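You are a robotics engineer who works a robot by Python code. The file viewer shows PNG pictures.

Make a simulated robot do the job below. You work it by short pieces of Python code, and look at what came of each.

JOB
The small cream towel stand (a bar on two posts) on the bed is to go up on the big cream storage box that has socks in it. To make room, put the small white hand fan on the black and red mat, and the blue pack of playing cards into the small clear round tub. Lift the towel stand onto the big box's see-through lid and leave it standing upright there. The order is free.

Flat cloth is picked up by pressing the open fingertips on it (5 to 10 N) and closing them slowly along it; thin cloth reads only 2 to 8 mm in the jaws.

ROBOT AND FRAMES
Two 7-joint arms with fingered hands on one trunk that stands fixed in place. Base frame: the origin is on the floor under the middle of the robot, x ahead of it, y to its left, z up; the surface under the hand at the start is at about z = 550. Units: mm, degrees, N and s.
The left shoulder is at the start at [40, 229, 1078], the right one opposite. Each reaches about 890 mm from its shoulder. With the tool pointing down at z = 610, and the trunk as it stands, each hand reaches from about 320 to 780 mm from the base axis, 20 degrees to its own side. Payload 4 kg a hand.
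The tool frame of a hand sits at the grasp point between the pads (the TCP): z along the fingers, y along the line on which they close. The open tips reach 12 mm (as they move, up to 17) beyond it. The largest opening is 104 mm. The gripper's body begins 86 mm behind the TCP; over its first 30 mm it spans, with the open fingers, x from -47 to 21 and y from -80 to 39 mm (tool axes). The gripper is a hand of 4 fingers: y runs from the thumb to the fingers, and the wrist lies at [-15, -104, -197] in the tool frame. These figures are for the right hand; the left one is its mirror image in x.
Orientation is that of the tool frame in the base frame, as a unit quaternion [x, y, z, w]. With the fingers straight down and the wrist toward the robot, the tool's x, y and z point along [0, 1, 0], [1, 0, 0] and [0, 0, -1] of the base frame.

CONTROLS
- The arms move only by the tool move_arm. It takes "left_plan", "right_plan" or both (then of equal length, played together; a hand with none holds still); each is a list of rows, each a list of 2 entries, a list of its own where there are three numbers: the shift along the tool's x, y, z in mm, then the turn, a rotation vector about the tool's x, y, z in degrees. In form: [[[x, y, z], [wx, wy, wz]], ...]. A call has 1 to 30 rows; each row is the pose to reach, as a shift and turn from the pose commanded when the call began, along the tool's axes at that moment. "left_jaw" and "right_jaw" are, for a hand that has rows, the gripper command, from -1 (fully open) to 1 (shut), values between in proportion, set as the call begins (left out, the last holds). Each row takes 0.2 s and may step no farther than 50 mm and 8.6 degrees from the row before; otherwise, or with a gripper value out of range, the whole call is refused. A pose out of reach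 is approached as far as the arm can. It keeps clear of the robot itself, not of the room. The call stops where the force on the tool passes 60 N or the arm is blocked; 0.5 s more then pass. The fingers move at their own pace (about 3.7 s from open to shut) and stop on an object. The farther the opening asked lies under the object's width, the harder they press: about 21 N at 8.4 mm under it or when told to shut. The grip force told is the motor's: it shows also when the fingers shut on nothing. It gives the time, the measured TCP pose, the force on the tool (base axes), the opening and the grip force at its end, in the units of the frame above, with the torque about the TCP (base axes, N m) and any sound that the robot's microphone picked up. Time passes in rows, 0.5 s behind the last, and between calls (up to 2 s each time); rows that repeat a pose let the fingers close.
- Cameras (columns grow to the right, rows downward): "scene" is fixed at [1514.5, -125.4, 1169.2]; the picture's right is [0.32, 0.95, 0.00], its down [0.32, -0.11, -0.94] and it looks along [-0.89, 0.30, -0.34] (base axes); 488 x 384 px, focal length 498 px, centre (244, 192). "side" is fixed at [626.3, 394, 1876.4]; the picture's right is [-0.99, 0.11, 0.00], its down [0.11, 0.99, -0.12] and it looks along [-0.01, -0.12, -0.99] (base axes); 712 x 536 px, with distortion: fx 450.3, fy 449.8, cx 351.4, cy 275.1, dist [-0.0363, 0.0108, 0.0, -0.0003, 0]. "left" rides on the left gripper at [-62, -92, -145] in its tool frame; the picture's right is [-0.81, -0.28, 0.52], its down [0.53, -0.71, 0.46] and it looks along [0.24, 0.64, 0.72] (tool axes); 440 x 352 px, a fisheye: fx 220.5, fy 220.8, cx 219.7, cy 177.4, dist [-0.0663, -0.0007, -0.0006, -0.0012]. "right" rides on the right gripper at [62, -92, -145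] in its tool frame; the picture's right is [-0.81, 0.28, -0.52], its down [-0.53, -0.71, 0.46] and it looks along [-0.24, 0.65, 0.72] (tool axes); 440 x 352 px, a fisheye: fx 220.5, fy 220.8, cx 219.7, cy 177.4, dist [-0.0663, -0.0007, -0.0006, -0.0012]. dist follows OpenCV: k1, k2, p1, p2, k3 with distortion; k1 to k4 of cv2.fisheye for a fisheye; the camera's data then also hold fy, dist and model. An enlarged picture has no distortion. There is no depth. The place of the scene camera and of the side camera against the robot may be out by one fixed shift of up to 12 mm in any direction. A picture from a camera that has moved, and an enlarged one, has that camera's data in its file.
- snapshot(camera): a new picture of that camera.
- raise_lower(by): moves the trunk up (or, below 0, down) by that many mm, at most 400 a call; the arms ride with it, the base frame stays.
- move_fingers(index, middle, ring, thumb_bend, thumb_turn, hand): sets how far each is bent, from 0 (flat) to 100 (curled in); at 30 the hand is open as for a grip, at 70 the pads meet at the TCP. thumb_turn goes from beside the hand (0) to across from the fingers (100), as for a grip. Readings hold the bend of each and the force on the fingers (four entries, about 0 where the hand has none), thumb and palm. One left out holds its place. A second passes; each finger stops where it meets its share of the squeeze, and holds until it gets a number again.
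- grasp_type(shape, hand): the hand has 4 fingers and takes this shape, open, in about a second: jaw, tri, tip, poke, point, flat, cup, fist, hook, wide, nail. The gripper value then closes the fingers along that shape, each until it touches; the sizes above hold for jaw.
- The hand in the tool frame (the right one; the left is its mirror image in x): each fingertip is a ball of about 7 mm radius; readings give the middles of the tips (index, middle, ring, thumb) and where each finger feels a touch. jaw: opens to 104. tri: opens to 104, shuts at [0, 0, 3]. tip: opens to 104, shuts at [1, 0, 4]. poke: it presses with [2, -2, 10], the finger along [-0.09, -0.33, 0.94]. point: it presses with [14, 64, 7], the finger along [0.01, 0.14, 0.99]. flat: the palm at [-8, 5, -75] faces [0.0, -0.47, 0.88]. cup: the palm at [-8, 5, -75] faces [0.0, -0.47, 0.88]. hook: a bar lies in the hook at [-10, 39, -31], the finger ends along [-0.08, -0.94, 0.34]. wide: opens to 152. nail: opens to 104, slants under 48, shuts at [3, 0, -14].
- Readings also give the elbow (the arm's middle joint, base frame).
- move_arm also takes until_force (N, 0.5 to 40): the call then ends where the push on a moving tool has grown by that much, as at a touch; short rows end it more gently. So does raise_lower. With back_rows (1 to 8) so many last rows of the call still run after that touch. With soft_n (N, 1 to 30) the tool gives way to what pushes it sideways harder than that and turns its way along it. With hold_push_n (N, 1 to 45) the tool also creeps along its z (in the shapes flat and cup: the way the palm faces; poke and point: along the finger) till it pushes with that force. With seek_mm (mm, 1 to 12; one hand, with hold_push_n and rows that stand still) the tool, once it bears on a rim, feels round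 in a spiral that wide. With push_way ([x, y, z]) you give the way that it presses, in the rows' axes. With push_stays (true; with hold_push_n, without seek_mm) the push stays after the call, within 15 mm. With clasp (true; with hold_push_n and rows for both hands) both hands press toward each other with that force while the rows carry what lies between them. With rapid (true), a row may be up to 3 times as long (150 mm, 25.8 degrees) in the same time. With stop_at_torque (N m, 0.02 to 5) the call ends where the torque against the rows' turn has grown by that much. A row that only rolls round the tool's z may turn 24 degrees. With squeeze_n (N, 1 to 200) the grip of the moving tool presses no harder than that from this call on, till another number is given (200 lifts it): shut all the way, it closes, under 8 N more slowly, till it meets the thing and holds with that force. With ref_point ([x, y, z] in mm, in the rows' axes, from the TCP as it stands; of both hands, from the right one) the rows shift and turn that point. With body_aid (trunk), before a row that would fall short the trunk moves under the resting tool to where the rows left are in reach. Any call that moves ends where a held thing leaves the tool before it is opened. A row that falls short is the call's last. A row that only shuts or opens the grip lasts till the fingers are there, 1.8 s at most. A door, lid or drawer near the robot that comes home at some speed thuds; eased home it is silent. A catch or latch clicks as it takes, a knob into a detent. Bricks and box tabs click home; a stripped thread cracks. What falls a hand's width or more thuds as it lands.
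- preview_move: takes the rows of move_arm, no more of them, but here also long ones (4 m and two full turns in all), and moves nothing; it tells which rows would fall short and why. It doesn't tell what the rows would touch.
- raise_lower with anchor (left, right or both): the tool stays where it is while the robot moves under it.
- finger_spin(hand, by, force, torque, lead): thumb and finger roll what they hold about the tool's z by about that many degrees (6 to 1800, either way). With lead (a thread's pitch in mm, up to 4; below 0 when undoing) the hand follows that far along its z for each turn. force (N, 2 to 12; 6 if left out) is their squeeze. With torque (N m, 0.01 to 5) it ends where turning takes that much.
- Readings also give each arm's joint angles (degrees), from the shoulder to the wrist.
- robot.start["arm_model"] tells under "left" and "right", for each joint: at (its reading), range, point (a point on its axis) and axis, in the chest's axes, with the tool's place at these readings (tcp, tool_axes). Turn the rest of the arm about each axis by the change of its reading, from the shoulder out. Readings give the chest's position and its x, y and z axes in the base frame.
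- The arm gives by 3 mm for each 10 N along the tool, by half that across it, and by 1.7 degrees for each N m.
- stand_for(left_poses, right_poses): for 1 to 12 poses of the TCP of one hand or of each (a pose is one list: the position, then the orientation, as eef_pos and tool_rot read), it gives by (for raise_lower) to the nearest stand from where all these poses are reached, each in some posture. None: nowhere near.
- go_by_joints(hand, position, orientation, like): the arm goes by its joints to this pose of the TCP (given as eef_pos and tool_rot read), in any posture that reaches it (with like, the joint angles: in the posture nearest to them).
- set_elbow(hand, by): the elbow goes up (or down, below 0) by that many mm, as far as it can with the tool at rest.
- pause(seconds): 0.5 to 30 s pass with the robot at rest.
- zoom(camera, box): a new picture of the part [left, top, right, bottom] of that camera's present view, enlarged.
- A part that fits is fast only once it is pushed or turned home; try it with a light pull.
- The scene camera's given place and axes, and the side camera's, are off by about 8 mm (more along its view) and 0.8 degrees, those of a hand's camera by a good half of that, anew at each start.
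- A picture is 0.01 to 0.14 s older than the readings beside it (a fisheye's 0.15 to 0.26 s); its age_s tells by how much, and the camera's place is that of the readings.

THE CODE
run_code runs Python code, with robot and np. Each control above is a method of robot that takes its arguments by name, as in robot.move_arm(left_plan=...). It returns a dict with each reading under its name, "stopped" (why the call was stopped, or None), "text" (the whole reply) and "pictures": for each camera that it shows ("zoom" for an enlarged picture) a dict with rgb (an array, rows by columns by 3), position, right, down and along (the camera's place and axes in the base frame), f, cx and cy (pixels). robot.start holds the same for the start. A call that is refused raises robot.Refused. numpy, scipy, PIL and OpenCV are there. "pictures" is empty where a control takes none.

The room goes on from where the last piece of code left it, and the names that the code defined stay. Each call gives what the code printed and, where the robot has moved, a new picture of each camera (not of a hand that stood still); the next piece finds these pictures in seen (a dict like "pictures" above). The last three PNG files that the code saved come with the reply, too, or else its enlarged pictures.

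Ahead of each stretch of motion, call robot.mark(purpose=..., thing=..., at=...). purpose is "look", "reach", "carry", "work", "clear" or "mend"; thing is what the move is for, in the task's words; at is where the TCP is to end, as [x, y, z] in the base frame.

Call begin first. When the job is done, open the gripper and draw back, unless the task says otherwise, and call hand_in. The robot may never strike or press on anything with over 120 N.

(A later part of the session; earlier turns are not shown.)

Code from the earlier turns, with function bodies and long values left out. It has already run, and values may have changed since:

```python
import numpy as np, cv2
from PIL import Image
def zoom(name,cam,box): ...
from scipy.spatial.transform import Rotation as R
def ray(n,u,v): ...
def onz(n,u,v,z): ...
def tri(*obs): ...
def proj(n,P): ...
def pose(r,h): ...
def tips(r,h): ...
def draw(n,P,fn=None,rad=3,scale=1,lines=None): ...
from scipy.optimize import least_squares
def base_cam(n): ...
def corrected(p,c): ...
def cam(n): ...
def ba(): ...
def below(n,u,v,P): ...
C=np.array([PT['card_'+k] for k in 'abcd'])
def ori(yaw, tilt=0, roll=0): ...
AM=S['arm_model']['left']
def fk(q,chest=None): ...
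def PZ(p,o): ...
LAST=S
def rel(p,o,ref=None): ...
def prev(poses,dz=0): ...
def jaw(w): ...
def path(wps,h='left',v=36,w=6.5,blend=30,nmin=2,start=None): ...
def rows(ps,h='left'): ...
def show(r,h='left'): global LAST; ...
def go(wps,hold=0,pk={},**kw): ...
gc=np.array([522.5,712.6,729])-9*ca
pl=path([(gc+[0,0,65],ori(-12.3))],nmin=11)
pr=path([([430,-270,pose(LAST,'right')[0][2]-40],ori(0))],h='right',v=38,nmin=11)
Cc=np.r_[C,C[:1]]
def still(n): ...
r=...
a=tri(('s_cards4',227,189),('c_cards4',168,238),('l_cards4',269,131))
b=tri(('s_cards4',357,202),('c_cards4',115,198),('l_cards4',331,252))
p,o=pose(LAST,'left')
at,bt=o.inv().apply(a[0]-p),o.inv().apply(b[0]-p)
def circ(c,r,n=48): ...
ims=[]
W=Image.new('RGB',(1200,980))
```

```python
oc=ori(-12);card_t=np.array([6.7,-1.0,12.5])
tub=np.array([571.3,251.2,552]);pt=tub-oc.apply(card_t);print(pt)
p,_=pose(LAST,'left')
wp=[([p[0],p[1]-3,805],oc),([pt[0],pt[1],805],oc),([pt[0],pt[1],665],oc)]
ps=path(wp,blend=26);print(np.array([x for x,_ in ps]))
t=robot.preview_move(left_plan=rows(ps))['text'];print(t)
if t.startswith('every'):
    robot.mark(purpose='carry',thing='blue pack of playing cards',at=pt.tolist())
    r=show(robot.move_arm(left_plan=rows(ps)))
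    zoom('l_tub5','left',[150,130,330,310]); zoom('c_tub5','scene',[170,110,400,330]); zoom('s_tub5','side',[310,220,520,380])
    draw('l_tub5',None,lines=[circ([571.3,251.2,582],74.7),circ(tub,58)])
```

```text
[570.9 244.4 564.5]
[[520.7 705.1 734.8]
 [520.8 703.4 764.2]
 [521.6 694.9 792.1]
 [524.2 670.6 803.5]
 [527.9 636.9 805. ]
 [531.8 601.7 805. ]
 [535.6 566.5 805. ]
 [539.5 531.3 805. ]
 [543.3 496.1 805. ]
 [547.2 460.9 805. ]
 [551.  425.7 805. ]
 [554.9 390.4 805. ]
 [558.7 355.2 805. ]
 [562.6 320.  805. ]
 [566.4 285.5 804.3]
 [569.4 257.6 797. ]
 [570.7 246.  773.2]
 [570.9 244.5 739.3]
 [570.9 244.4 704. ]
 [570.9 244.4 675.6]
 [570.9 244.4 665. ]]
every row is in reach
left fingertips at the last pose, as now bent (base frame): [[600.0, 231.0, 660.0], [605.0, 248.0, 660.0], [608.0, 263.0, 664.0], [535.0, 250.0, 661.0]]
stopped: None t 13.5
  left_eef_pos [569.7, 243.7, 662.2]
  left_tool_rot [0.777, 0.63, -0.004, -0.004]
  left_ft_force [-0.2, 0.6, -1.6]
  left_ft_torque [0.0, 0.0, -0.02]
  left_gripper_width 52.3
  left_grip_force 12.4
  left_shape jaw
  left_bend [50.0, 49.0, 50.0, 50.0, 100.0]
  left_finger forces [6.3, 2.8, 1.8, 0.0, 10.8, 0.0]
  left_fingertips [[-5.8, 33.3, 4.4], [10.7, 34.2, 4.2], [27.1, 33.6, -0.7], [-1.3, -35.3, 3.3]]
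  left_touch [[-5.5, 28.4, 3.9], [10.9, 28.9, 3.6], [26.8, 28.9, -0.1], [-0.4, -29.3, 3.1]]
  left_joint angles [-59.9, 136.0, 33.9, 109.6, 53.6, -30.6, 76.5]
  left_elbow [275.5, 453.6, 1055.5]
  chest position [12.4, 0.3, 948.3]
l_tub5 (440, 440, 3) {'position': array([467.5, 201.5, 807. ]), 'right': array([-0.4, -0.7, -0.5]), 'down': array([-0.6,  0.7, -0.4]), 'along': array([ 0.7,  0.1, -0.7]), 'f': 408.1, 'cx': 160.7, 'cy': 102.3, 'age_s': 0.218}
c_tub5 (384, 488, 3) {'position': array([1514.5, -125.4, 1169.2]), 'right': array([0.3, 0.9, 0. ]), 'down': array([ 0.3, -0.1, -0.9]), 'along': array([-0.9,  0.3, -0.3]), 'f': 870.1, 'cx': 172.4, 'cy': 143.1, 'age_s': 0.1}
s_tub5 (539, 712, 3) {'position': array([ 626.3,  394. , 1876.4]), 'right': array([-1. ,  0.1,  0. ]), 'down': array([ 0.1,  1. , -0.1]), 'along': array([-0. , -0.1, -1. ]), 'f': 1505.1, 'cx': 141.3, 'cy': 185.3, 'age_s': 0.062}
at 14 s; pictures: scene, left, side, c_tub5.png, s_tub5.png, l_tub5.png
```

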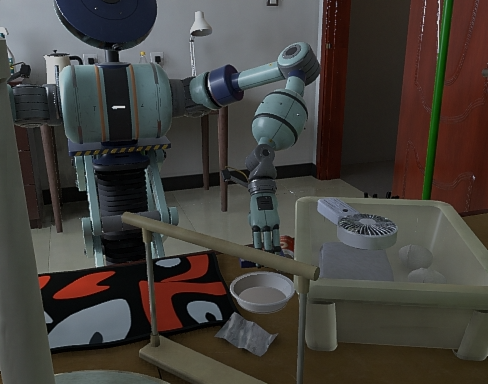

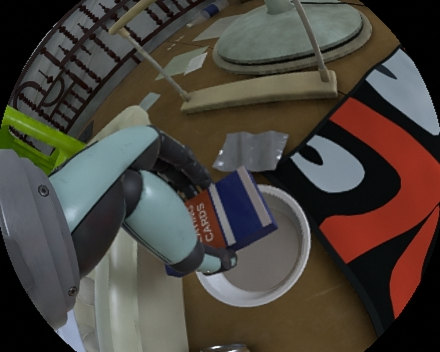

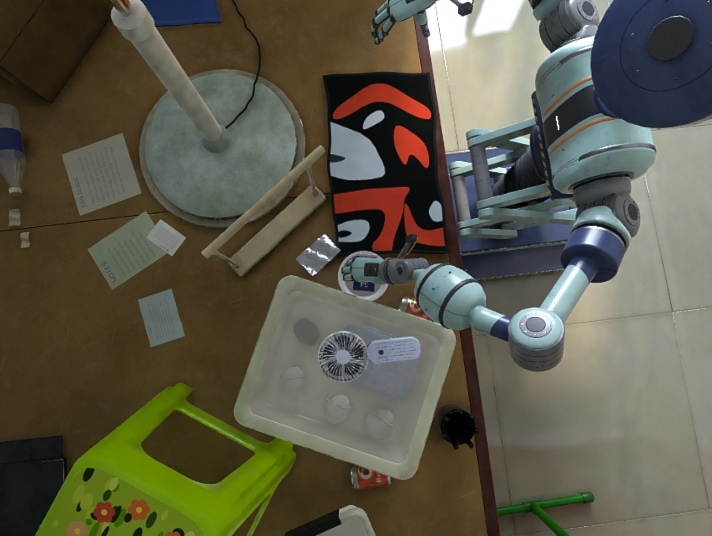

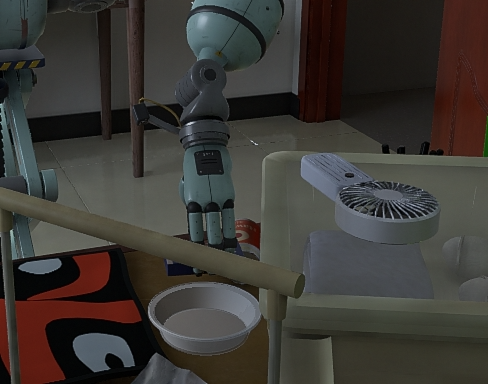

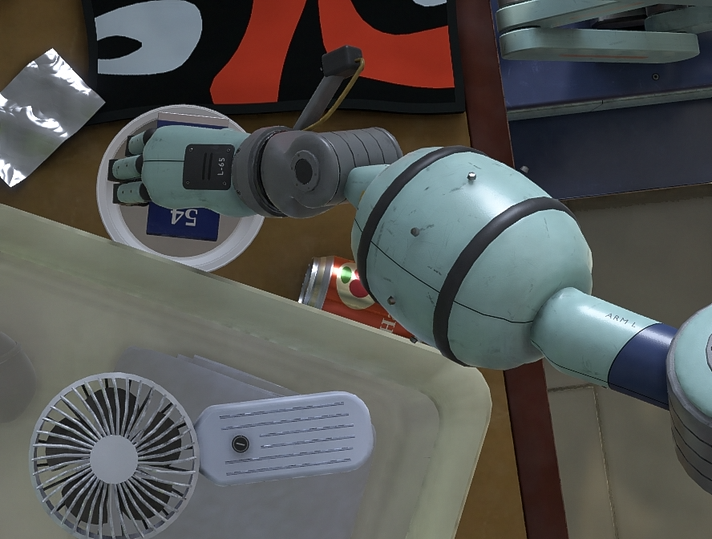

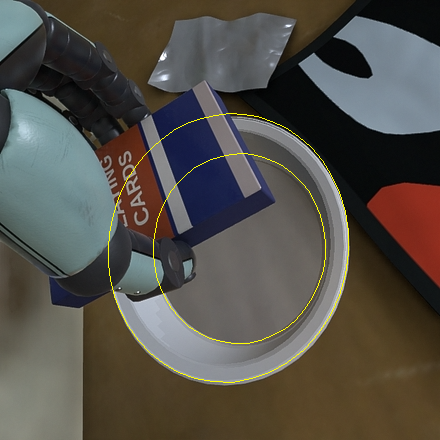

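```python
zoom('l_stand5','left',[100,0,360,130])
pt2=pt+[0,0.4,0]
r=go([(pt2+[0,0,16],oc)],pk=dict(v=24))
if r['stopped'] is None:
    r=go([(pt2+[0,0,7],oc),(pt2+[0,0,-3],oc)],pk=dict(v=3.5,blend=2),until_force=2.5)
zoom('l_tub6','left',[140,120,320,300]); zoom('c_tub6','scene',[215,245,310,325]); zoom('s_tub6','side',[325,243,405,308])
```

```text
l_stand5 (440, 440, 3) {'position': array([467.5, 201.5, 807. ]), 'right': array([-0.4, -0.7, -0.5]), 'down': array([-0.6,  0.7, -0.4]), 'along': array([ 0.7,  0.1, -0.7]), 'f': 141.0, 'cx': 137.5, 'cy': 302.2, 'age_s': 0.218}
stopped: None t 15.1
  left_eef_pos [570.9, 245.3, 593.1]
  left_tool_rot [0.777, 0.629, 0.002, 0.002]
  left_ft_force [0.4, -0.6, -1.6]
  left_ft_torque [0.01, 0.05, -0.03]
  left_gripper_width 52.3
  left_grip_force 11.8
  left_shape jaw
  left_bend [50.0, 49.0, 50.0, 50.0, 100.0]
  left_finger forces [6.4, 2.7, 1.8, 0.0, 10.9, 0.0]
  left_fingertips [[-5.8, 33.3, 4.4], [10.7, 34.2, 4.2], [27.1, 33.6, -0.7], [-1.3, -35.3, 3.3]]
  left_touch [[-6.0, 28.3, 3.8], [11.2, 28.3, 4.0], [27.2, 28.9, 0.0], [-1.8, -28.8, 2.4]]
  left_joint angles [-65.2, 145.4, 23.5, 105.4, 25.8, -23.9, 109.1]
  left_elbow [315.9, 413.3, 1043.5]
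  chest position [13.7, -0.3, 947.0]
stopped: None t 15.9
  left_eef_pos [569.3, 246.7, 591.6]
  left_tool_rot [0.777, 0.629, 0.002, 0.002]
  left_ft_force [0.3, 0.6, -0.3]
  left_ft_torque [0.0, 0.01, 0.01]
  left_gripper_width 52.1
  left_grip_force 12.6
  left_shape jaw
  left_bend [50.0, 49.0, 49.0, 50.0, 100.0]
  left_finger forces [6.8, 2.9, 2.0, 0.0, 11.8, 0.0]
  left_fingertips [[-5.8, 33.3, 4.4], [10.7, 34.2, 4.2], [26.8, 35.0, 0.6], [-0.2, -34.0, 2.9]]
  left_touch [[-5.8, 28.7, 4.7], [11.0, 28.9, 4.3], [27.7, 29.4, -0.2], [0.2, -29.5, 3.2]]
  left_joint angles [-65.4, 145.1, 23.7, 105.5, 25.6, -24.1, 109.0]
  left_elbow [316.7, 415.0, 1044.3]
  chest position [13.8, -0.5, 947.0]
l_tub6 (440, 440, 3) {'position': array([464.6, 203.8, 733.2]), 'right': array([-0.4, -0.7, -0.5]), 'down': array([-0.6,  0.7, -0.5]), 'along': array([ 0.7,  0.1, -0.7]), 'f': 427.3, 'cx': 189.7, 'cy': 129.8, 'age_s': 0.216}
c_tub6 (384, 488, 3) {'position': array([1514.5, -125.4, 1169.2]), 'right': array([0.3, 0.9, 0. ]), 'down': array([ 0.3, -0.1, -0.9]), 'along': array([-0.9,  0.3, -0.3]), 'f': 2392.8, 'cx': 155.2, 'cy': -254.4, 'age_s': 0.099}
s_tub6 (539, 712, 3) {'position': array([ 626.3,  394. , 1876.4]), 'right': array([-1. ,  0.1,  0. ]), 'down': array([ 0.1,  1. , -0.1]), 'along': array([-0. , -0.1, -1. ]), 'f': 3723.9, 'cx': 243.2, 'cy': 265.8, 'age_s': 0.06}
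at 16 s; pictures: scene, left, side, l_tub6.png, c_tub6.png, s_tub6.png
```

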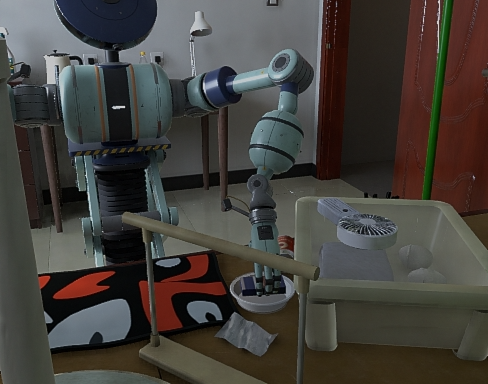

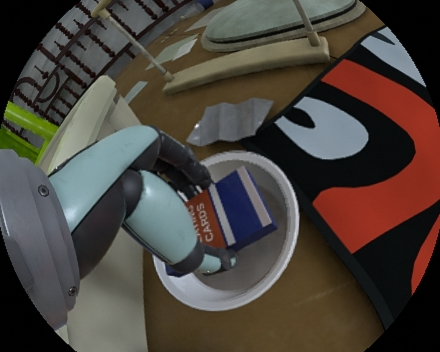

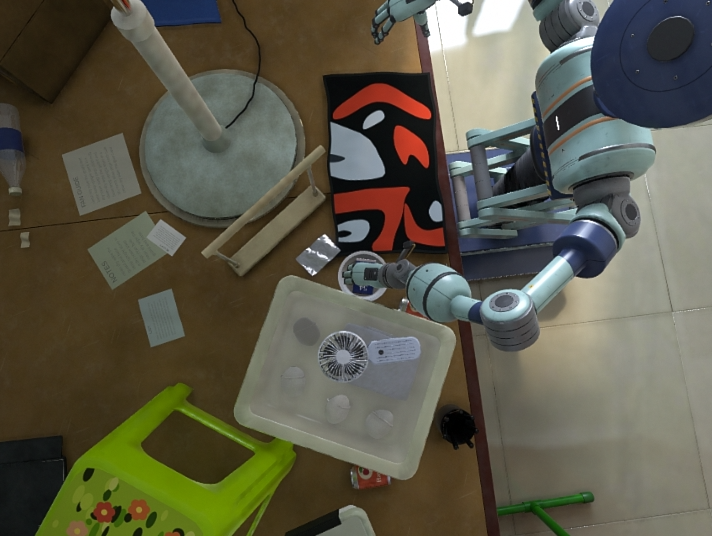

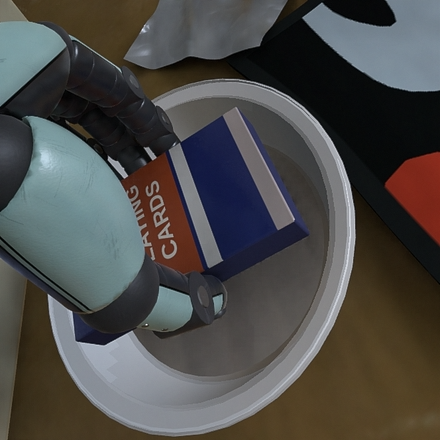

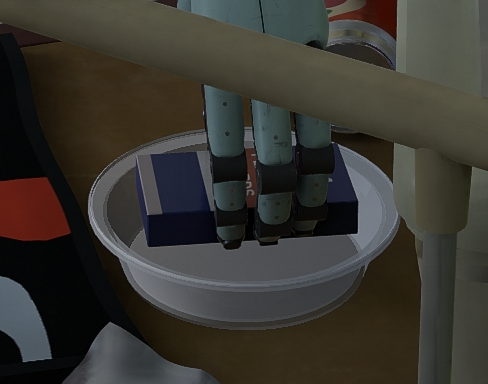

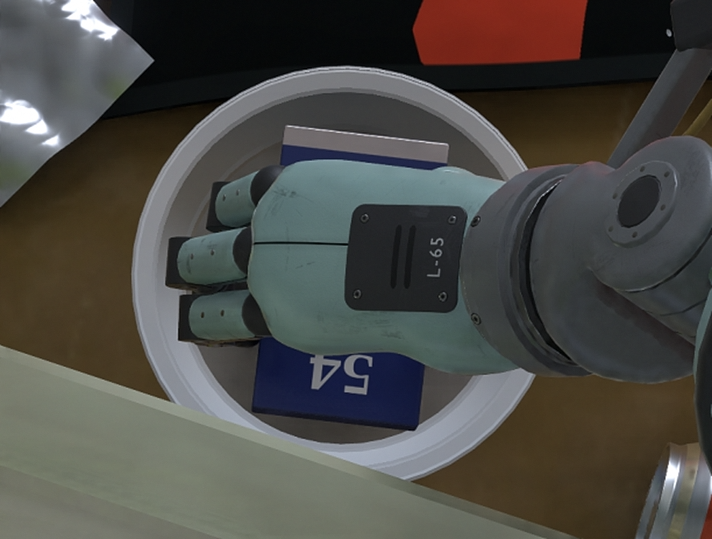

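```python
print(LAST['text'])
ps=path([(pt2,oc)],v=8);print(robot.preview_move(left_plan=rows(ps))['text'])
```

```text
time_s: 15.9
left_eef_pos: [569.3, 246.7, 591.6]
left_tool_rot: [0.777, 0.629, 0.002, 0.002]
left_ft_force: [0.3, 0.6, -0.3]
left_ft_torque: [0.0, 0.01, 0.01]
left_gripper_width: 52.1
left_grip_force: 12.6
left_shape: jaw
left_bend: [50.0, 49.0, 49.0, 50.0, 100.0]
left_finger forces: [6.8, 2.9, 2.0, 0.0, 11.8, 0.0]
left_fingertips: [[-5.8, 33.3, 4.4], [10.7, 34.2, 4.2], [26.8, 35.0, 0.6], [-0.2, -34.0, 2.9]]
left_touch: [[-5.8, 28.7, 4.7], [11.0, 28.9, 4.3], [27.7, 29.4, -0.2], [0.2, -29.5, 3.2]]
left_joint angles: [-65.4, 145.1, 23.7, 105.5, 25.6, -24.1, 109.0]
left_elbow: [316.7, 415.0, 1044.3]
left hand out of reach, approached as far as the arm can: row 3 (row 3: joint 1, 2 at its end (1 is at the shoulder); short by 6.0 mm and 0.0 degrees)
right_eef_pos: [428.4, -271.2, 904.0]
right_tool_rot: [0.708, 0.707, -0.001, 0.001]
right_ft_force: [0.3, -0.5, 0.8]
right_ft_torque: [0.05, 0.03, -0.02]
right_gripper_width: 104.0
right_grip_force: 0.0
right_shape: jaw
right_bend: [30.0, 30.0, 30.0, 30.0, 97.0]
right_finger forces: [0.0, 0.0, 0.0, 0.0, 0.0, 0.0]
right_fingertips: [[5.9, 57.6, 3.5], [-11.1, 59.1, 3.8], [-28.6, 59.2, 0.2], [0.0, -59.1, 1.6]]
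right_joint angles: [110.3, 72.3, -79.0, 133.8, -97.7, 89.7, -118.9]
right_elbow: [161.6, -547.7, 1001.2]
left joints allow a turn about the tool's z of: [20.0, 0.0]
trunk travel left (down, up): [-153.0, 354.0]
chest position: [13.8, -0.5, 947.0]
chest axes: [[0.9999, 0.0, -0.0136], [0.0, 1.0, 0.0], [0.0136, 0.0, 0.9999]]
left hand would fall short: row 2, 3, 4, 5, 6 (row 2: joint 1, 2 at its end (1 is at the shoulder); short by 7.0 mm and 0.0 degrees; another posture of the arm reaches the last pose; with body_aid the robot looks for a place from which the rows are in reach)
left fingertips at the last pose, as now bent (base frame): [[601.0, 232.0, 560.0], [606.0, 248.0, 560.0], [610.0, 264.0, 564.0], [537.0, 252.0, 561.0]]
at 16 s; pictures: scene, side
```

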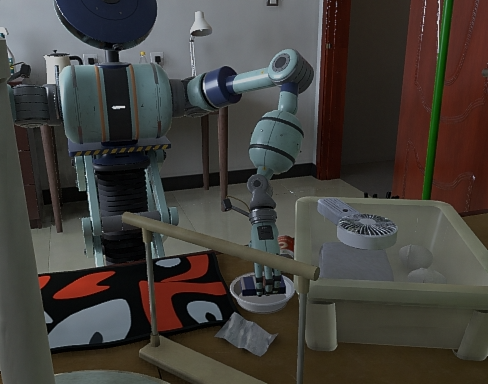

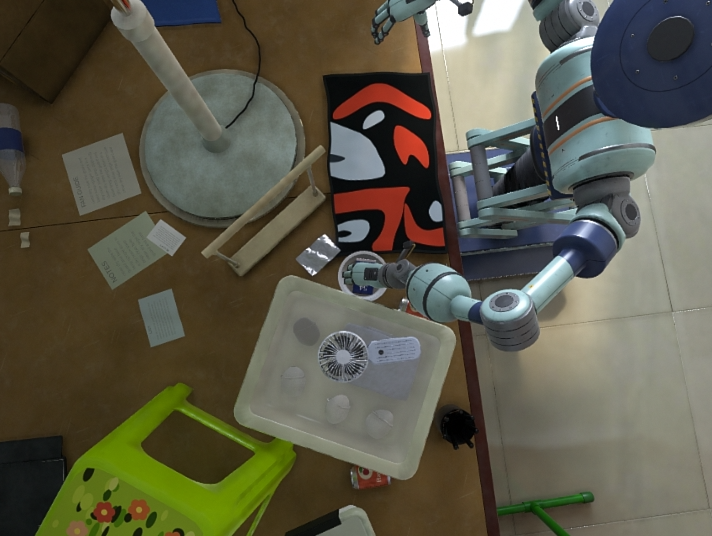

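```python
cs=np.array([onz('s_tub6',u,v,596.5) for u,v in [(286,125),(448,143),(418,430),(252,412)]]);print(cs,cs.mean(0))
print(onz('s_tub6',345.5,278,582),onz('s_tub6',344.5,286.5,552))
print(tri(('s_tub6',286,125),('c_tub6',147,217),('l_tub6',235,107)),tri(('s_tub6',448,143),('c_tub6',136,155),('l_tub6',297,222)))
```

```text
[[586.6 197.3 596.5]
 [530.9 210.1 596.5]
 [553.3 308.9 596.5]
 [609.9 296.2 596.5]] [570.2 253.1 596.5]
[571.6 251.7 582. ] [571.1 251.4 552. ]
(array([586.9, 197.1, 593.6]), array([0.4, 0.8, 1.1])) (array([530.1, 209.8, 593.5]), array([0.6, 0.3, 0.5]))
at 16 s; pictures: none, as the robot has not moved
```

```python
r=show(robot.raise_lower(by=-28,until_force=3))
zoom('l_tub7','left',[140,120,320,300]); zoom('c_tub7','scene',[215,245,310,325]); zoom('s_tub7','side',[325,243,405,308])
```

```text
stopped: the force on the tool changed by as much as was asked; the commanded pose is now the measured one t 17.7
  left_eef_pos [569.5, 243.7, 576.2]
  left_tool_rot [0.777, 0.629, 0.002, 0.002]
  left_ft_force [-0.4, 1.0, 0.1]
  left_ft_torque [0.03, -0.04, -0.04]
  left_gripper_width 51.8
  left_grip_force 11.7
  left_shape jaw
  left_bend [50.0, 49.0, 49.0, 50.0, 100.0]
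  left_finger forces [6.9, 2.5, 1.6, 0.0, 11.3, 0.0]
  left_fingertips [[-5.8, 33.3, 4.4], [10.5, 34.2, 4.1], [26.8, 35.0, 0.6], [-0.2, -34.0, 2.9]]
  left_touch [[-5.8, 28.2, 4.1], [10.6, 29.5, 3.7], [26.5, 29.0, -0.9], [-0.3, -28.6, 2.7]]
  left_joint angles [-65.6, 145.2, 23.9, 105.4, 25.8, -24.2, 108.8]
  left_elbow [315.8, 416.1, 1029.5]
  chest position [11.7, 1.0, 932.9]
l_tub7 (440, 440, 3) {'position': array([465.3, 201.7, 717.4]), 'right': array([-0.4, -0.7, -0.5]), 'down': array([-0.6,  0.7, -0.5]), 'along': array([ 0.7,  0.1, -0.7]), 'f': 427.3, 'cx': 189.7, 'cy': 129.8, 'age_s': 0.225}
c_tub7 (384, 488, 3) {'position': array([1514.5, -125.4, 1169.2]), 'right': array([0.3, 0.9, 0. ]), 'down': array([ 0.3, -0.1, -0.9]), 'along': array([-0.9,  0.3, -0.3]), 'f': 2392.8, 'cx': 155.2, 'cy': -254.4, 'age_s': 0.107}
s_tub7 (539, 712, 3) {'position': array([ 626.3,  394. , 1876.4]), 'right': array([-1. ,  0.1,  0. ]), 'down': array([ 0.1,  1. , -0.1]), 'along': array([-0. , -0.1, -1. ]), 'f': 3723.9, 'cx': 243.2, 'cy': 265.8, 'age_s': 0.069}
at 18 s; pictures: scene, right, left, side, l_tub7.png, c_tub7.png, s_tub7.png
```

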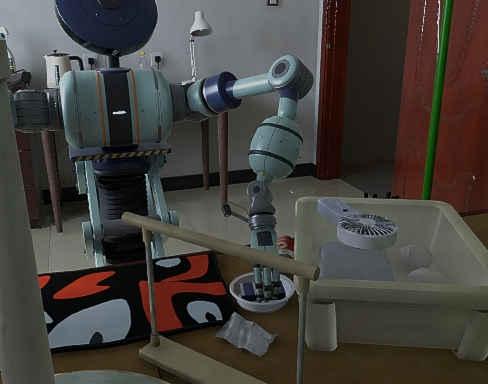

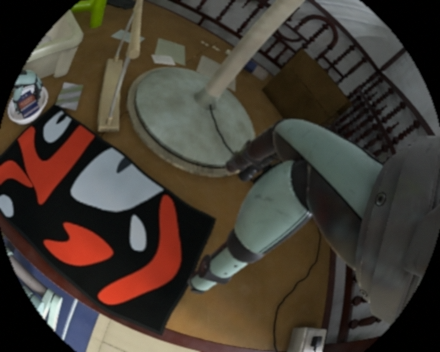

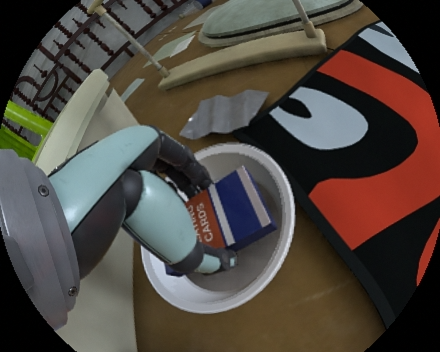

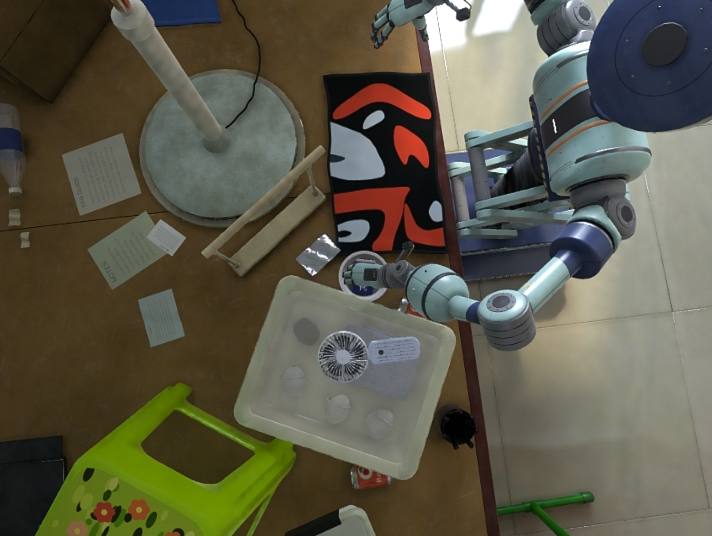

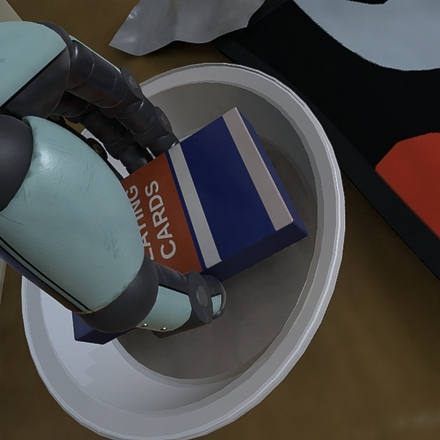

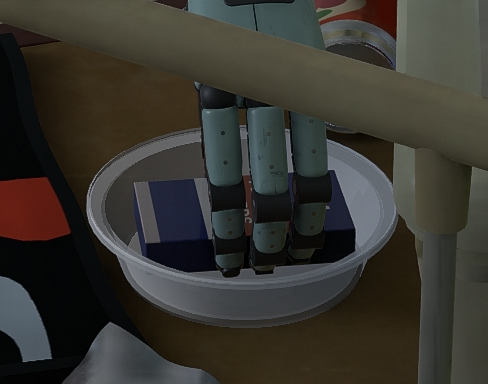

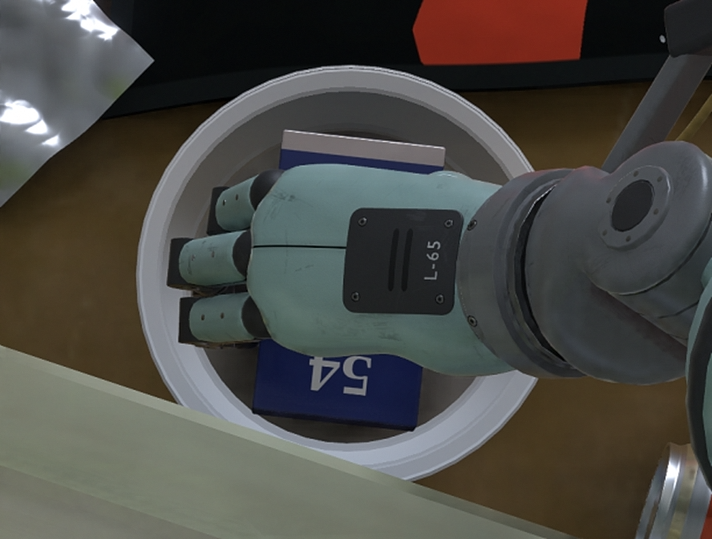

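```python
r=show(robot.raise_lower(by=-11,until_force=4))
zoom('l_tub8','left',[140,120,320,300]); zoom('c_tub8','scene',[215,245,310,325]); zoom('s_tub8','side',[325,243,405,308])
```

```text
stopped: the force on the tool changed by as much as was asked; the commanded pose is now the measured one t 18.8
  left_eef_pos [570.6, 244.4, 575.2]
  left_tool_rot [0.777, 0.629, 0.003, 0.002]
  left_ft_force [0.7, 0.3, 0.2]
  left_ft_torque [-0.06, 0.01, -0.01]
  left_gripper_width 52.5
  left_grip_force 11.5
  left_shape jaw
  left_bend [50.0, 49.0, 50.0, 50.0, 99.0]
  left_finger forces [7.3, 3.1, 1.1, 0.0, 11.3, 0.0]
  left_fingertips [[-5.8, 33.3, 4.4], [10.5, 34.2, 4.1], [27.4, 34.0, -0.2], [-1.3, -35.4, 2.3]]
  left_touch [[-5.3, 28.6, 4.2], [10.1, 29.8, 3.8], [27.1, 28.9, 0.0], [-0.7, -28.4, 2.2]]
  left_joint angles [-65.9, 144.9, 24.3, 105.2, 26.4, -24.3, 107.9]
  left_elbow [315.2, 416.7, 1026.0]
  chest position [11.6, 0.9, 933.0]
l_tub8 (440, 440, 3) {'position': array([465.5, 201.6, 717. ]), 'right': array([-0.4, -0.7, -0.5]), 'down': array([-0.6,  0.7, -0.5]), 'along': array([ 0.7,  0.1, -0.7]), 'f': 427.3, 'cx': 189.7, 'cy': 129.8, 'age_s': 0.201}
c_tub8 (384, 488, 3) {'position': array([1514.5, -125.4, 1169.2]), 'right': array([0.3, 0.9, 0. ]), 'down': array([ 0.3, -0.1, -0.9]), 'along': array([-0.9,  0.3, -0.3]), 'f': 2392.8, 'cx': 155.2, 'cy': -254.4, 'age_s': 0.083}
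s_tub8 (539, 712, 3) {'position': array([ 626.3,  394. , 1876.4]), 'right': array([-1. ,  0.1,  0. ]), 'down': array([ 0.1,  1. , -0.1]), 'along': array([-0. , -0.1, -1. ]), 'f': 3723.9, 'cx': 243.2, 'cy': 265.8, 'age_s': 0.111}
at 19 s; pictures: scene, side, l_tub8.png, c_tub8.png, s_tub8.png
```

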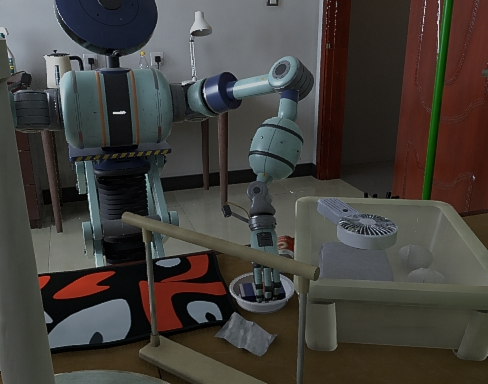

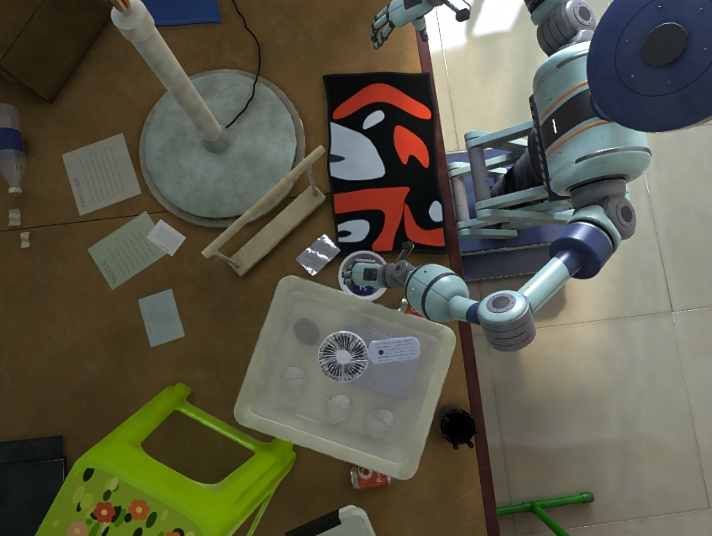

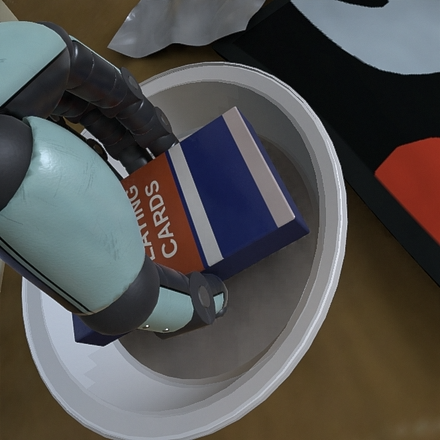

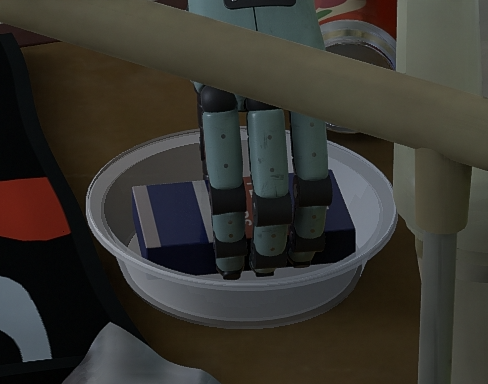

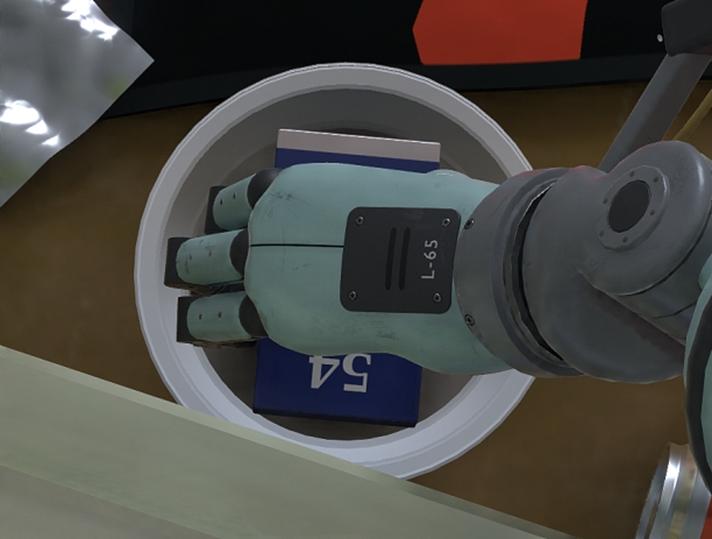

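```python
LEAN=R.from_rotvec([0,0.0134,0])
def fk2(q,chest=None):
    p,t,T=fk(q,chest or LAST); return LEAN.apply(p),LEAN.apply(t),LEAN.apply(T)
p_,t_,T_=fk2(LAST['left_joint angles']);print(t_,p_[3],LAST['left_eef_pos'],LAST['left_elbow'])
RG=np.array(AM['range'],float)
def ik(p,o,q0,elz=None,chest=None):
    def f(q):
        P,t,T=fk2(q,chest);r=[t-p,200*(R.from_matrix(T.T)*o.inv()).as_rotvec(),0.002*(q-q0)]
        if elz is not None:r.append([0.05*(P[3][2]-elz)])
        return np.concatenate(r)
    q0=np.clip(np.array(q0,float),RG[:,0]+2.1,RG[:,1]-2.1)
    s=least_squares(f,q0,bounds=(RG[:,0]+2,RG[:,1]-2));P,t,T=fk2(s.x,chest)
    return s.x,np.linalg.norm(s.fun[:6]),P[3],P[5]
rng=np.random.default_rng(0)
for nm,p,o in [('above tub',[570,245,800],ori(-12)),('above fan',[545,464.5,800],ori(-90)),('fan',[545,464.5,726],ori(-90)),('mat',[440,20,572],ori(-70)),('stand',[806,73,826],ori(-52.8,40,0)),('lid',[650,517,986],ori(-70,40,0))]:
    for elz in (850,950,1030):
        sols=[]
        for k in range(14):
            q,e,el,w=ik(np.array(p,float),o,rng.uniform(RG[:,0],RG[:,1]),elz)
            if e<1 and abs(el[2]-elz)<25 and not any(np.abs(q-s).max()<25 for s in sols): sols.append(q);print(nm,elz,q,el,w)
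```

```text
[567.  245.4 575.6] [ 326.1  417.5 1021.8] [570.6, 244.4, 575.2] [315.2, 416.7, 1026.0]
above tub 850 [  65.2   50.1  -44.7  109.9 -120.3   88.5 -146.2] [273.1 480.4 850. ] [471.  281.4 997.2]
above tub 850 [ 65.2  50.1 -44.7 110.   59.7 -88.5  33.8] [273.1 480.4 850. ] [471.  281.4 997.3]
above tub 950 [ 94.6  58.6 -83.9 110.   70.9 -69.9  42.5] [254.4 507.9 949.9] [471.  281.4 997.3]
above tub 950 [  94.6   58.6  -83.9  109.9 -109.1   69.9 -137.5] [254.4 507.9 949.9] [471.  281.4 997.2]
above tub 1030 [-58.8 124.2  62.1 110.   78.6 -54.7  47.2] [ 243.2  499.4 1029.9] [471.  281.4 997.3]
above tub 1030 [ 121.2   55.8 -117.9  110.    78.6  -54.7   47.2] [ 243.2  499.4 1030. ] [471.  281.4 997.3]
above tub 1030 [ -58.7  124.3   62.   109.9 -101.4   54.6 -132.8] [ 243.2  499.3 1030.2] [471.  281.4 997.2]
above tub 1030 [ 121.2   55.8 -117.9  109.9 -101.4   54.6 -132.8] [ 243.2  499.4 1030. ] [471.  281.4 997.2]
above fan 950 [  94.6   59.   -83.4   53.9  123.3 -100.5  -88.8] [252.3 509.5 949.7] [560.  568.9 997.2]
above fan 950 [ 94.6  59.  -83.6  53.9 -56.6 100.4  91.2] [252.2 509.5 949.9] [560.  568.9 997.3]
above fan 1030 [ 122.2   52.4 -142.1   53.9  157.1  -88.7 -102.8] [ 254.4  491.1 1029.7] [560.  568.9 997.2]
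above fan 1030 [109.7  10.  112.9  53.9  79.6 112.4  34.9] [ 369.9  317.3 1029.8] [560.  568.9 997.3]
above fan 1030 [ 122.2   52.3 -142.2   53.9  -22.8   88.7   77.1] [ 254.5  491.  1029.9] [560.  568.9 997.3]
above fan 1030 [ -57.8  127.7   37.8   53.9  157.2  -88.7 -102.9] [ 254.5  490.9 1029.9] [560.  568.9 997.2]
fan 850 [  63.    51.7  -32.7   55.4   94.  -109.3  -87.8] [261.9 489.9 849.8] [560.  568.9 923.2]
fan 850 [ 63.   51.8 -32.9  55.4 -85.9 109.2  92.2] [261.8 490.1 850.1] [560.  568.9 923.3]
fan 950 [ 98.    8.3 105.6  55.4  92.7 113.   30.8] [384.8 308.3 966.8] [560.  568.9 923.2]
fan 950 [  98.    59.5 -105.7   55.4  135.3  -88.5  -97.4] [249.4 511.6 950. ] [560.  568.9 923.2]
fan 1030 [111.9  16.3 135.   55.4  62.   96.2  34.7] [ 360.3  347.  1029.8] [560.  568.9 923.3]
mat 850 [  75.3   37.6 -100.3  112.7   62.9  -40.6   12.6] [328.9 416.4 850. ] [418.4 123.2 769.3]
mat 850 [  75.3   37.6 -100.3  112.7 -117.1   40.6 -167.4] [328.9 416.4 850. ] [418.4 123.2 769.2]
mat 950 [  97.3   29.3 -127.9  112.7 -122.5   21.4 -146.4] [362.  377.4 950. ] [418.4 123.2 769.2]
mat 950 [  97.3   29.3 -127.9  112.7   57.5  -21.4   33.6] [361.9 377.5 949.9] [418.4 123.2 769.3]
mat 1030 [ 109.5   17.6 -145.   112.7   15.4   -9.8   87.5] [ 373.8  317.  1016.1] [418.4 123.2 769.3]
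stand 850 [ 72.2   9.2 -24.1  38.1  86.7 -53.4 -58.7] [382.8 272.8 850.1] [693.  246.8 910. ]
stand 850 [ 72.3   9.5 -25.2  38.1 -92.3  53.1 121.4] [382.8 274.  850.7] [692.9 246.8 910. ]
stand 850 [ 72.4  -6.5  25.6  38.1  41.6 -68.9 -67.2] [384.6 203.8 850.3] [693.  246.8 910. ]
stand 950 [  95.8   18.4 -113.    38.1   10.5   35.2   92.5] [385.3 311.6 950.1] [693.  246.8 910. ]
stand 950 [  97.3   17.6 -118.6   38.  -162.   -35.7  -90.6] [385.6 308.5 956.8] [693.  246.8 910. ]
stand 950 [ 95.7 -15.3 112.8  38.1 149.2  71.5  84.5] [389.2 165.7 950.2] [693.  246.8 910. ]
at 19 s; pictures: none, as the robot has not moved
```

```python
def show(r,h='left'):
    global LAST; LAST=r
    print('stopped:',r['stopped'])
    for l in r['text'].split('\n'):
        if not l.startswith(('right_','chest axes','left_shape','trunk travel')): print('  ',l)
    return r
p,o=pose(LAST,'left')
robot.mark(purpose='clear',thing='blue pack of playing cards',at=[p[0],p[1],820])
r=show(robot.move_arm(left_plan=still(1),left_jaw=jaw(63)))
if max(r['left_finger forces'])<0.8:
    ps=path([([p[0],p[1],820],oc)],v=32)
    print(robot.preview_move(left_plan=rows(ps))['text'])
    r=show(robot.move_arm(left_plan=rows(ps)))
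zoom('c_tub9','scene',[215,245,310,325]); zoom('l_tub9','left',[170,170,290,290])
q0=np.array(LAST['left_joint angles']);q1,e,el,w=ik(np.array([545,464.5,820]),ori(-90),[95,59,-84,54,123,-100,-89],975);print(q1,e)
for s in np.linspace(0,1,11):
    P,t,T=fk2(q0+(q1-q0)*s);print(t,P[3],P[5])
```

```text
stopped: None
   time_s: 20.1
   left_eef_pos: [570.4, 244.4, 575.5]
   left_tool_rot: [0.777, 0.629, 0.002, 0.002]
   left_ft_force: [0.1, -0.8, 0.2]
   left_mean force: [-0.06, 0.07, 0.18]
   left_ft_torque: [0.02, 0.03, 0.01]
   left_gripper_width: 62.7
   left_grip_force: 0.1
   left_bend: [46.0, 46.0, 46.0, 47.0, 99.0]
   left_finger forces: [0.0, 0.0, 0.0, 0.0, 0.0, 0.0]
   left_fingertips: [[-6.0, 39.6, 4.4], [9.9, 38.2, 4.2], [28.8, 39.2, -0.6], [-0.3, -40.7, 3.3]]
   left_joint angles: [-65.8, 144.9, 24.3, 105.3, 26.4, -24.3, 107.9]
   left_elbow: [315.2, 416.7, 1026.0]
   left joints allow a turn about the tool's z of: [20.0, 0.0]
   chest position: [11.6, 0.8, 932.8]
every row is in reach
left fingertips at the last pose, as now bent (base frame): [[606.0, 230.0, 816.0], [608.0, 246.0, 816.0], [613.0, 263.0, 820.0], [529.0, 252.0, 816.0]]
stopped: None
   time_s: 23.1
   left_eef_pos: [567.9, 244.4, 820.1]
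   left_tool_rot: [0.777, 0.629, 0.002, 0.002]
   left_ft_force: [-0.2, 0.4, 0.0]
   left_ft_torque: [0.0, -0.02, -0.02]
   left_gripper_width: 62.7
   left_grip_force: 0.1
   left_bend: [45.0, 46.0, 46.0, 46.0, 99.0]
   left_finger forces: [0.0, 0.0, 0.0, 0.1, 0.0, 0.0]
   left_fingertips: [[-6.0, 39.6, 4.4], [10.7, 38.0, 4.2], [28.8, 39.2, -0.6], [-0.5, -40.1, 2.9]]
   left_joint angles: [-36.7, 134.7, 34.8, 110.5, 90.6, -39.0, 47.8]
   left_elbow: [210.2, 460.4, 1120.6]
   left joints allow a turn about the tool's z of: [110.0, -80.0]
   chest position: [12.3, -0.7, 931.4]
c_tub9 (384, 488, 3) {'position': array([1514.5, -125.4, 1169.2]), 'right': array([0.3, 0.9, 0. ]), 'down': array([ 0.3, -0.1, -0.9]), 'along': array([-0.9,  0.3, -0.3]), 'f': 2392.8, 'cx': 155.2, 'cy': -254.4, 'age_s': 0.094}
l_tub9 (440, 440, 3) {'position': array([464.1, 202.4, 962.6]), 'right': array([-0.4, -0.7, -0.5]), 'down': array([-0.6,  0.7, -0.5]), 'along': array([ 0.7,  0.1, -0.7]), 'f': 691.5, 'cx': 179.4, 'cy': 24.0, 'age_s': 0.212}
[104.1  58.3 -97.3  52.5 130.5 -99.6 -90.4] 3.380387040922213e-05
[565.6 243.3 821.4] [ 225.1  460.7 1118.2] [ 465.2  279.6 1018. ]
[562.7 389.  864.2] [ 162.3  496.2 1118.8] [ 453.8  386.5 1059.5]
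[523.5 506.1 878.6] [ 108.1  526.  1097.2] [ 422.1  487.1 1077. ]
[474.7 583.4 860.1] [  70.2  548.9 1058.8] [ 386.3  571.3 1065.2]
[438.1 619.  819. ] [  53.5  564.4 1011.6] [ 362.7  632.2 1029.2]
[424.3 619.1 772.6] [ 59.5 572.2 965. ] [361.6 666.6 982. ]
[432.8 594.5 736.6] [ 85.7 572.1 928. ] [385.2 675.5 939.6]
[457.  557.4 721.1] [126.4 564.7 907.8] [427.6 663.4 915.8]
[488.3 518.7 729.8] [173.6 550.5 908.9] [478.4 636.9 919.5]
[519.6 486.4 763.2] [218.4 530.4 932.1] [526.1 603.3 953.7]
[545.  464.5 820. ] [252.3 505.4 975. ] [ 560.   568.9 1017.2]
at 23 s; pictures: scene, left, side, c_tub9.png, l_tub9.png
```

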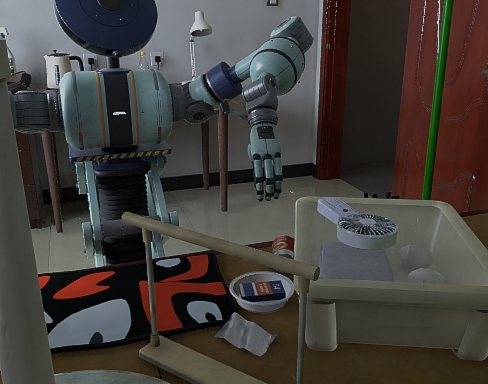

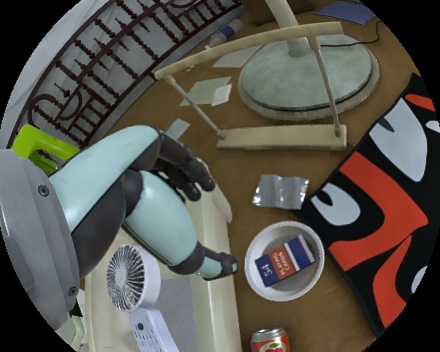

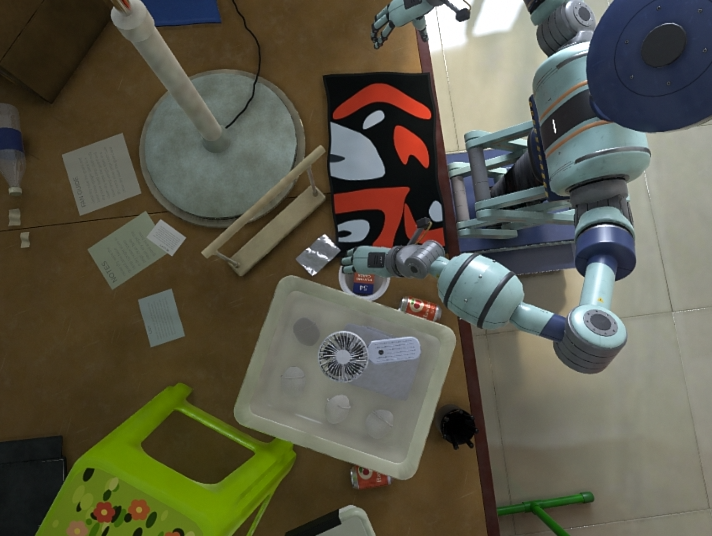

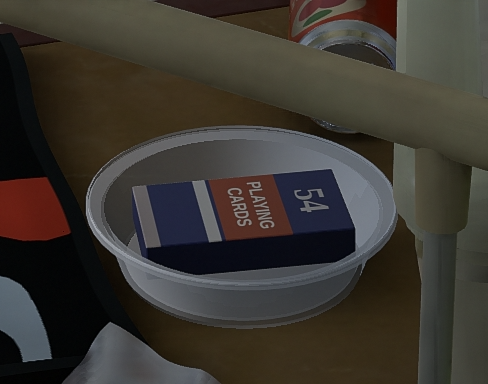

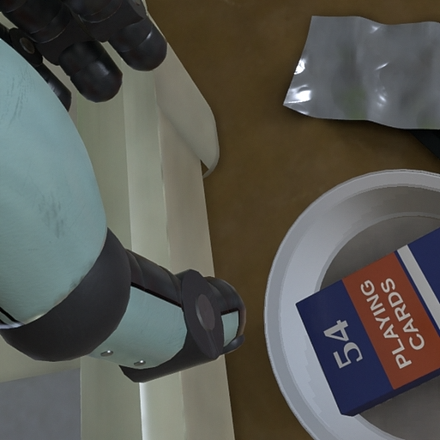

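```python
zoom('l_stand9','left',[145,10,355,165])
for z in (830,860,890):
  for elz in (900,950,1000,1040):
    q1,e,el,w=ik(np.array([545,464.5,z]),ori(-90),[95,59,-84,54,123,-100,-89],elz)
    tr_=[fk2(q0+(q1-q0)*s) for s in np.linspace(0,1,21)];ts=np.array([t for _,t,_ in tr_])
    d=ts[-1]-ts[0];u=np.clip((ts-ts[0])@d/(d@d),0,1);dev=np.linalg.norm(ts-ts[0]-u[:,None]*d,axis=1).max()
    print(z,elz,q1,round(e,1),'minz',ts[1:,2].min().round(),'dev',dev.round())
```

```text
l_stand9 (440, 440, 3) {'position': array([464.1, 202.4, 962.6]), 'right': array([-0.4, -0.7, -0.5]), 'down': array([-0.6,  0.7, -0.5]), 'along': array([ 0.7,  0.1, -0.7]), 'f': 274.0, 'cx': 134.0, 'cy': 416.6, 'age_s': 0.212}
830 900 [  82.9   54.3  -50.5   51.8  104.6 -113.   -83.2] 0.1 minz 770.0 dev 205.0
830 950 [  93.6   57.4  -74.3   51.8  118.2 -106.1  -86.1] 0.0 minz 750.0 dev 202.0
830 1000 [ 112.9   56.8 -113.3   51.8  139.2  -97.3  -93.3] 0.0 minz 704.0 dev 206.0
830 1040 [ 124.8   51.3 -142.4   51.8  157.5  -92.2 -101.6] 0.0 minz 658.0 dev 218.0
860 900 [  91.1   54.5  -60.5   49.2  109.9 -113.   -83.2] 0.3 minz 777.0 dev 209.0
860 950 [  92.    54.6  -62.4   49.   111.  -112.5  -83.5] 0.0 minz 775.0 dev 209.0
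860 1000 [ 111.1   56.  -103.7   49.   134.  -102.5  -90.2] 0.0 minz 728.0 dev 215.0
860 1040 [ 124.    51.7 -134.5   49.   152.7  -96.8  -97.9] 0.0 minz 680.0 dev 229.0
890 900 [ 100.1   53.7  -72.3   45.7  115.9 -113.   -84.1] 0.5 minz 776.0 dev 220.0
890 950 [ 100.3   53.6  -72.7   45.5  116.1 -113.   -84.2] 0.2 minz 775.0 dev 220.0
890 1000 [ 108.8   54.2  -92.2   45.3  127.5 -108.4  -87.3] 0.0 minz 752.0 dev 225.0
890 1040 [ 122.6   51.3 -125.8   45.3  147.7 -101.9  -94.7] 0.0 minz 701.0 dev 241.0
at 23 s; pictures: l_stand9.png
```

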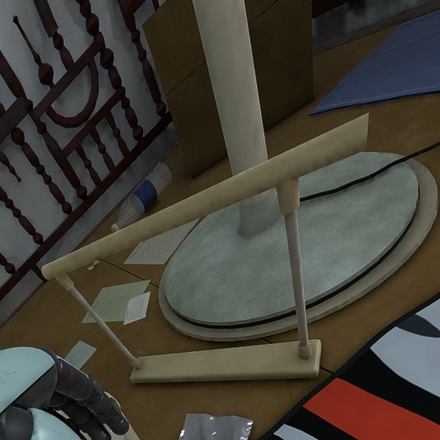

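```python
for P1,yaw in (([545,464.5,830],-75),([545,464.5,830],-60),([545,464.5,830],-45),([520,464.5,830],-70),([500,464.5,830],-60),([520,464.5,850],-50)):
  for elz in (820,860,900):
    q1,e,el,w=ik(np.array(P1,float),ori(yaw),[70,55,-45,60,100,-105,-60],elz)
    tr_=[fk2(q0+(q1-q0)*s) for s in np.linspace(0,1,21)];ts=np.array([t for _,t,_ in tr_])
    d=ts[-1]-ts[0];u=np.clip((ts-ts[0])@d/(d@d),0,1);dev=np.linalg.norm(ts-ts[0]-u[:,None]*d,axis=1).max()
    print(P1,yaw,elz,q1,round(e,1),'minz',ts[ts[:,2].argmin()],'dev',dev.round())
```

```text
[545, 464.5, 830] -75 820 [  68.8   52.4  -23.6   61.7   90.4 -113.   -66.3] 0.3 minz [488.7 566.8 799.3] dev 189.0
[545, 464.5, 830] -75 860 [  68.9   52.4  -23.8   61.6   90.4 -113.   -66.3] 0.1 minz [488.7 566.8 799.2] dev 189.0
[545, 464.5, 830] -75 900 [  75.2   58.1  -40.9   61.6  101.7 -105.8  -67.2] 0.0 minz [489.9 557.2 792.9] dev 181.0
[545, 464.5, 830] -60 820 [  59.8   48.8   -6.5   71.    78.3 -113.   -52. ] 0.1 minz [504.3 545.2 811.9] dev 178.0
[545, 464.5, 830] -60 860 [  62.3   55.6  -19.1   71.    88.7 -105.4  -51.1] 0.0 minz [505.9 538.2 811.6] dev 164.0
[545, 464.5, 830] -60 900 [ 72.7  64.2 -43.1  71.  103.  -94.6 -52.2] 0.0 minz [506.8 529.4 805.9] dev 157.0
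[545, 464.5, 830] -45 820 [  54.    49.1   -1.2   79.7   73.  -108.7  -37.6] 0.0 minz [519.7 517.3 819.1] dev 159.0
[545, 464.5, 830] -45 860 [ 58.   61.1 -20.4  79.7  88.4 -95.6 -35.4] 0.0 minz [521.2 510.  820. ] dev 139.0
[545, 464.5, 830] -45 900 [ 69.4  69.  -42.6  79.7  99.6 -85.6 -36.1] 0.0 minz [509.9 524.3 815.2] dev 137.0
[520, 464.5, 830] -70 820 [  60.    54.6  -13.8   71.9   90.  -113.   -57.9] 0.1 minz [484.3 534.8 813.2] dev 154.0
[520, 464.5, 830] -70 860 [  61.3   57.   -18.6   71.9   93.6 -110.3  -58. ] 0.0 minz [484.8 532.8 812.8] dev 150.0
[520, 464.5, 830] -70 900 [ 71.8  65.6 -42.5  71.9 107.1 -99.7 -60. ] 0.0 minz [485.3 525.6 807.1] dev 145.0
[500, 464.5, 830] -60 820 [  50.5   54.    -1.1   82.1   85.6 -113.   -46.5] 0.0 minz [565.6 243.3 821.4] dev 126.0
[500, 464.5, 830] -60 860 [  53.7   64.4  -17.    82.1   97.8 -101.6  -46.9] 0.0 minz [565.6 243.3 821.4] dev 111.0
[500, 464.5, 830] -60 900 [ 65.2  72.5 -38.9  82.1 108.1 -92.  -49.1] 0.0 minz [473.  517.1 820.1] dev 112.0
[520, 464.5, 850] -50 820 [  54.6   50.9   -0.    81.7   77.7 -113.   -38.8] 0.0 minz [565.6 243.3 821.4] dev 137.0
[520, 464.5, 850] -50 860 [  57.1   61.3  -15.3   81.6   90.5 -101.6  -37.6] 0.0 minz [565.6 243.3 821.4] dev 121.0
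[520, 464.5, 850] -50 900 [ 67.3  70.  -36.7  81.6 101.7 -91.2 -38.7] 0.0 minz [565.6 243.3 821.4] dev 118.0
at 23 s; pictures: none, as the robot has not moved
```

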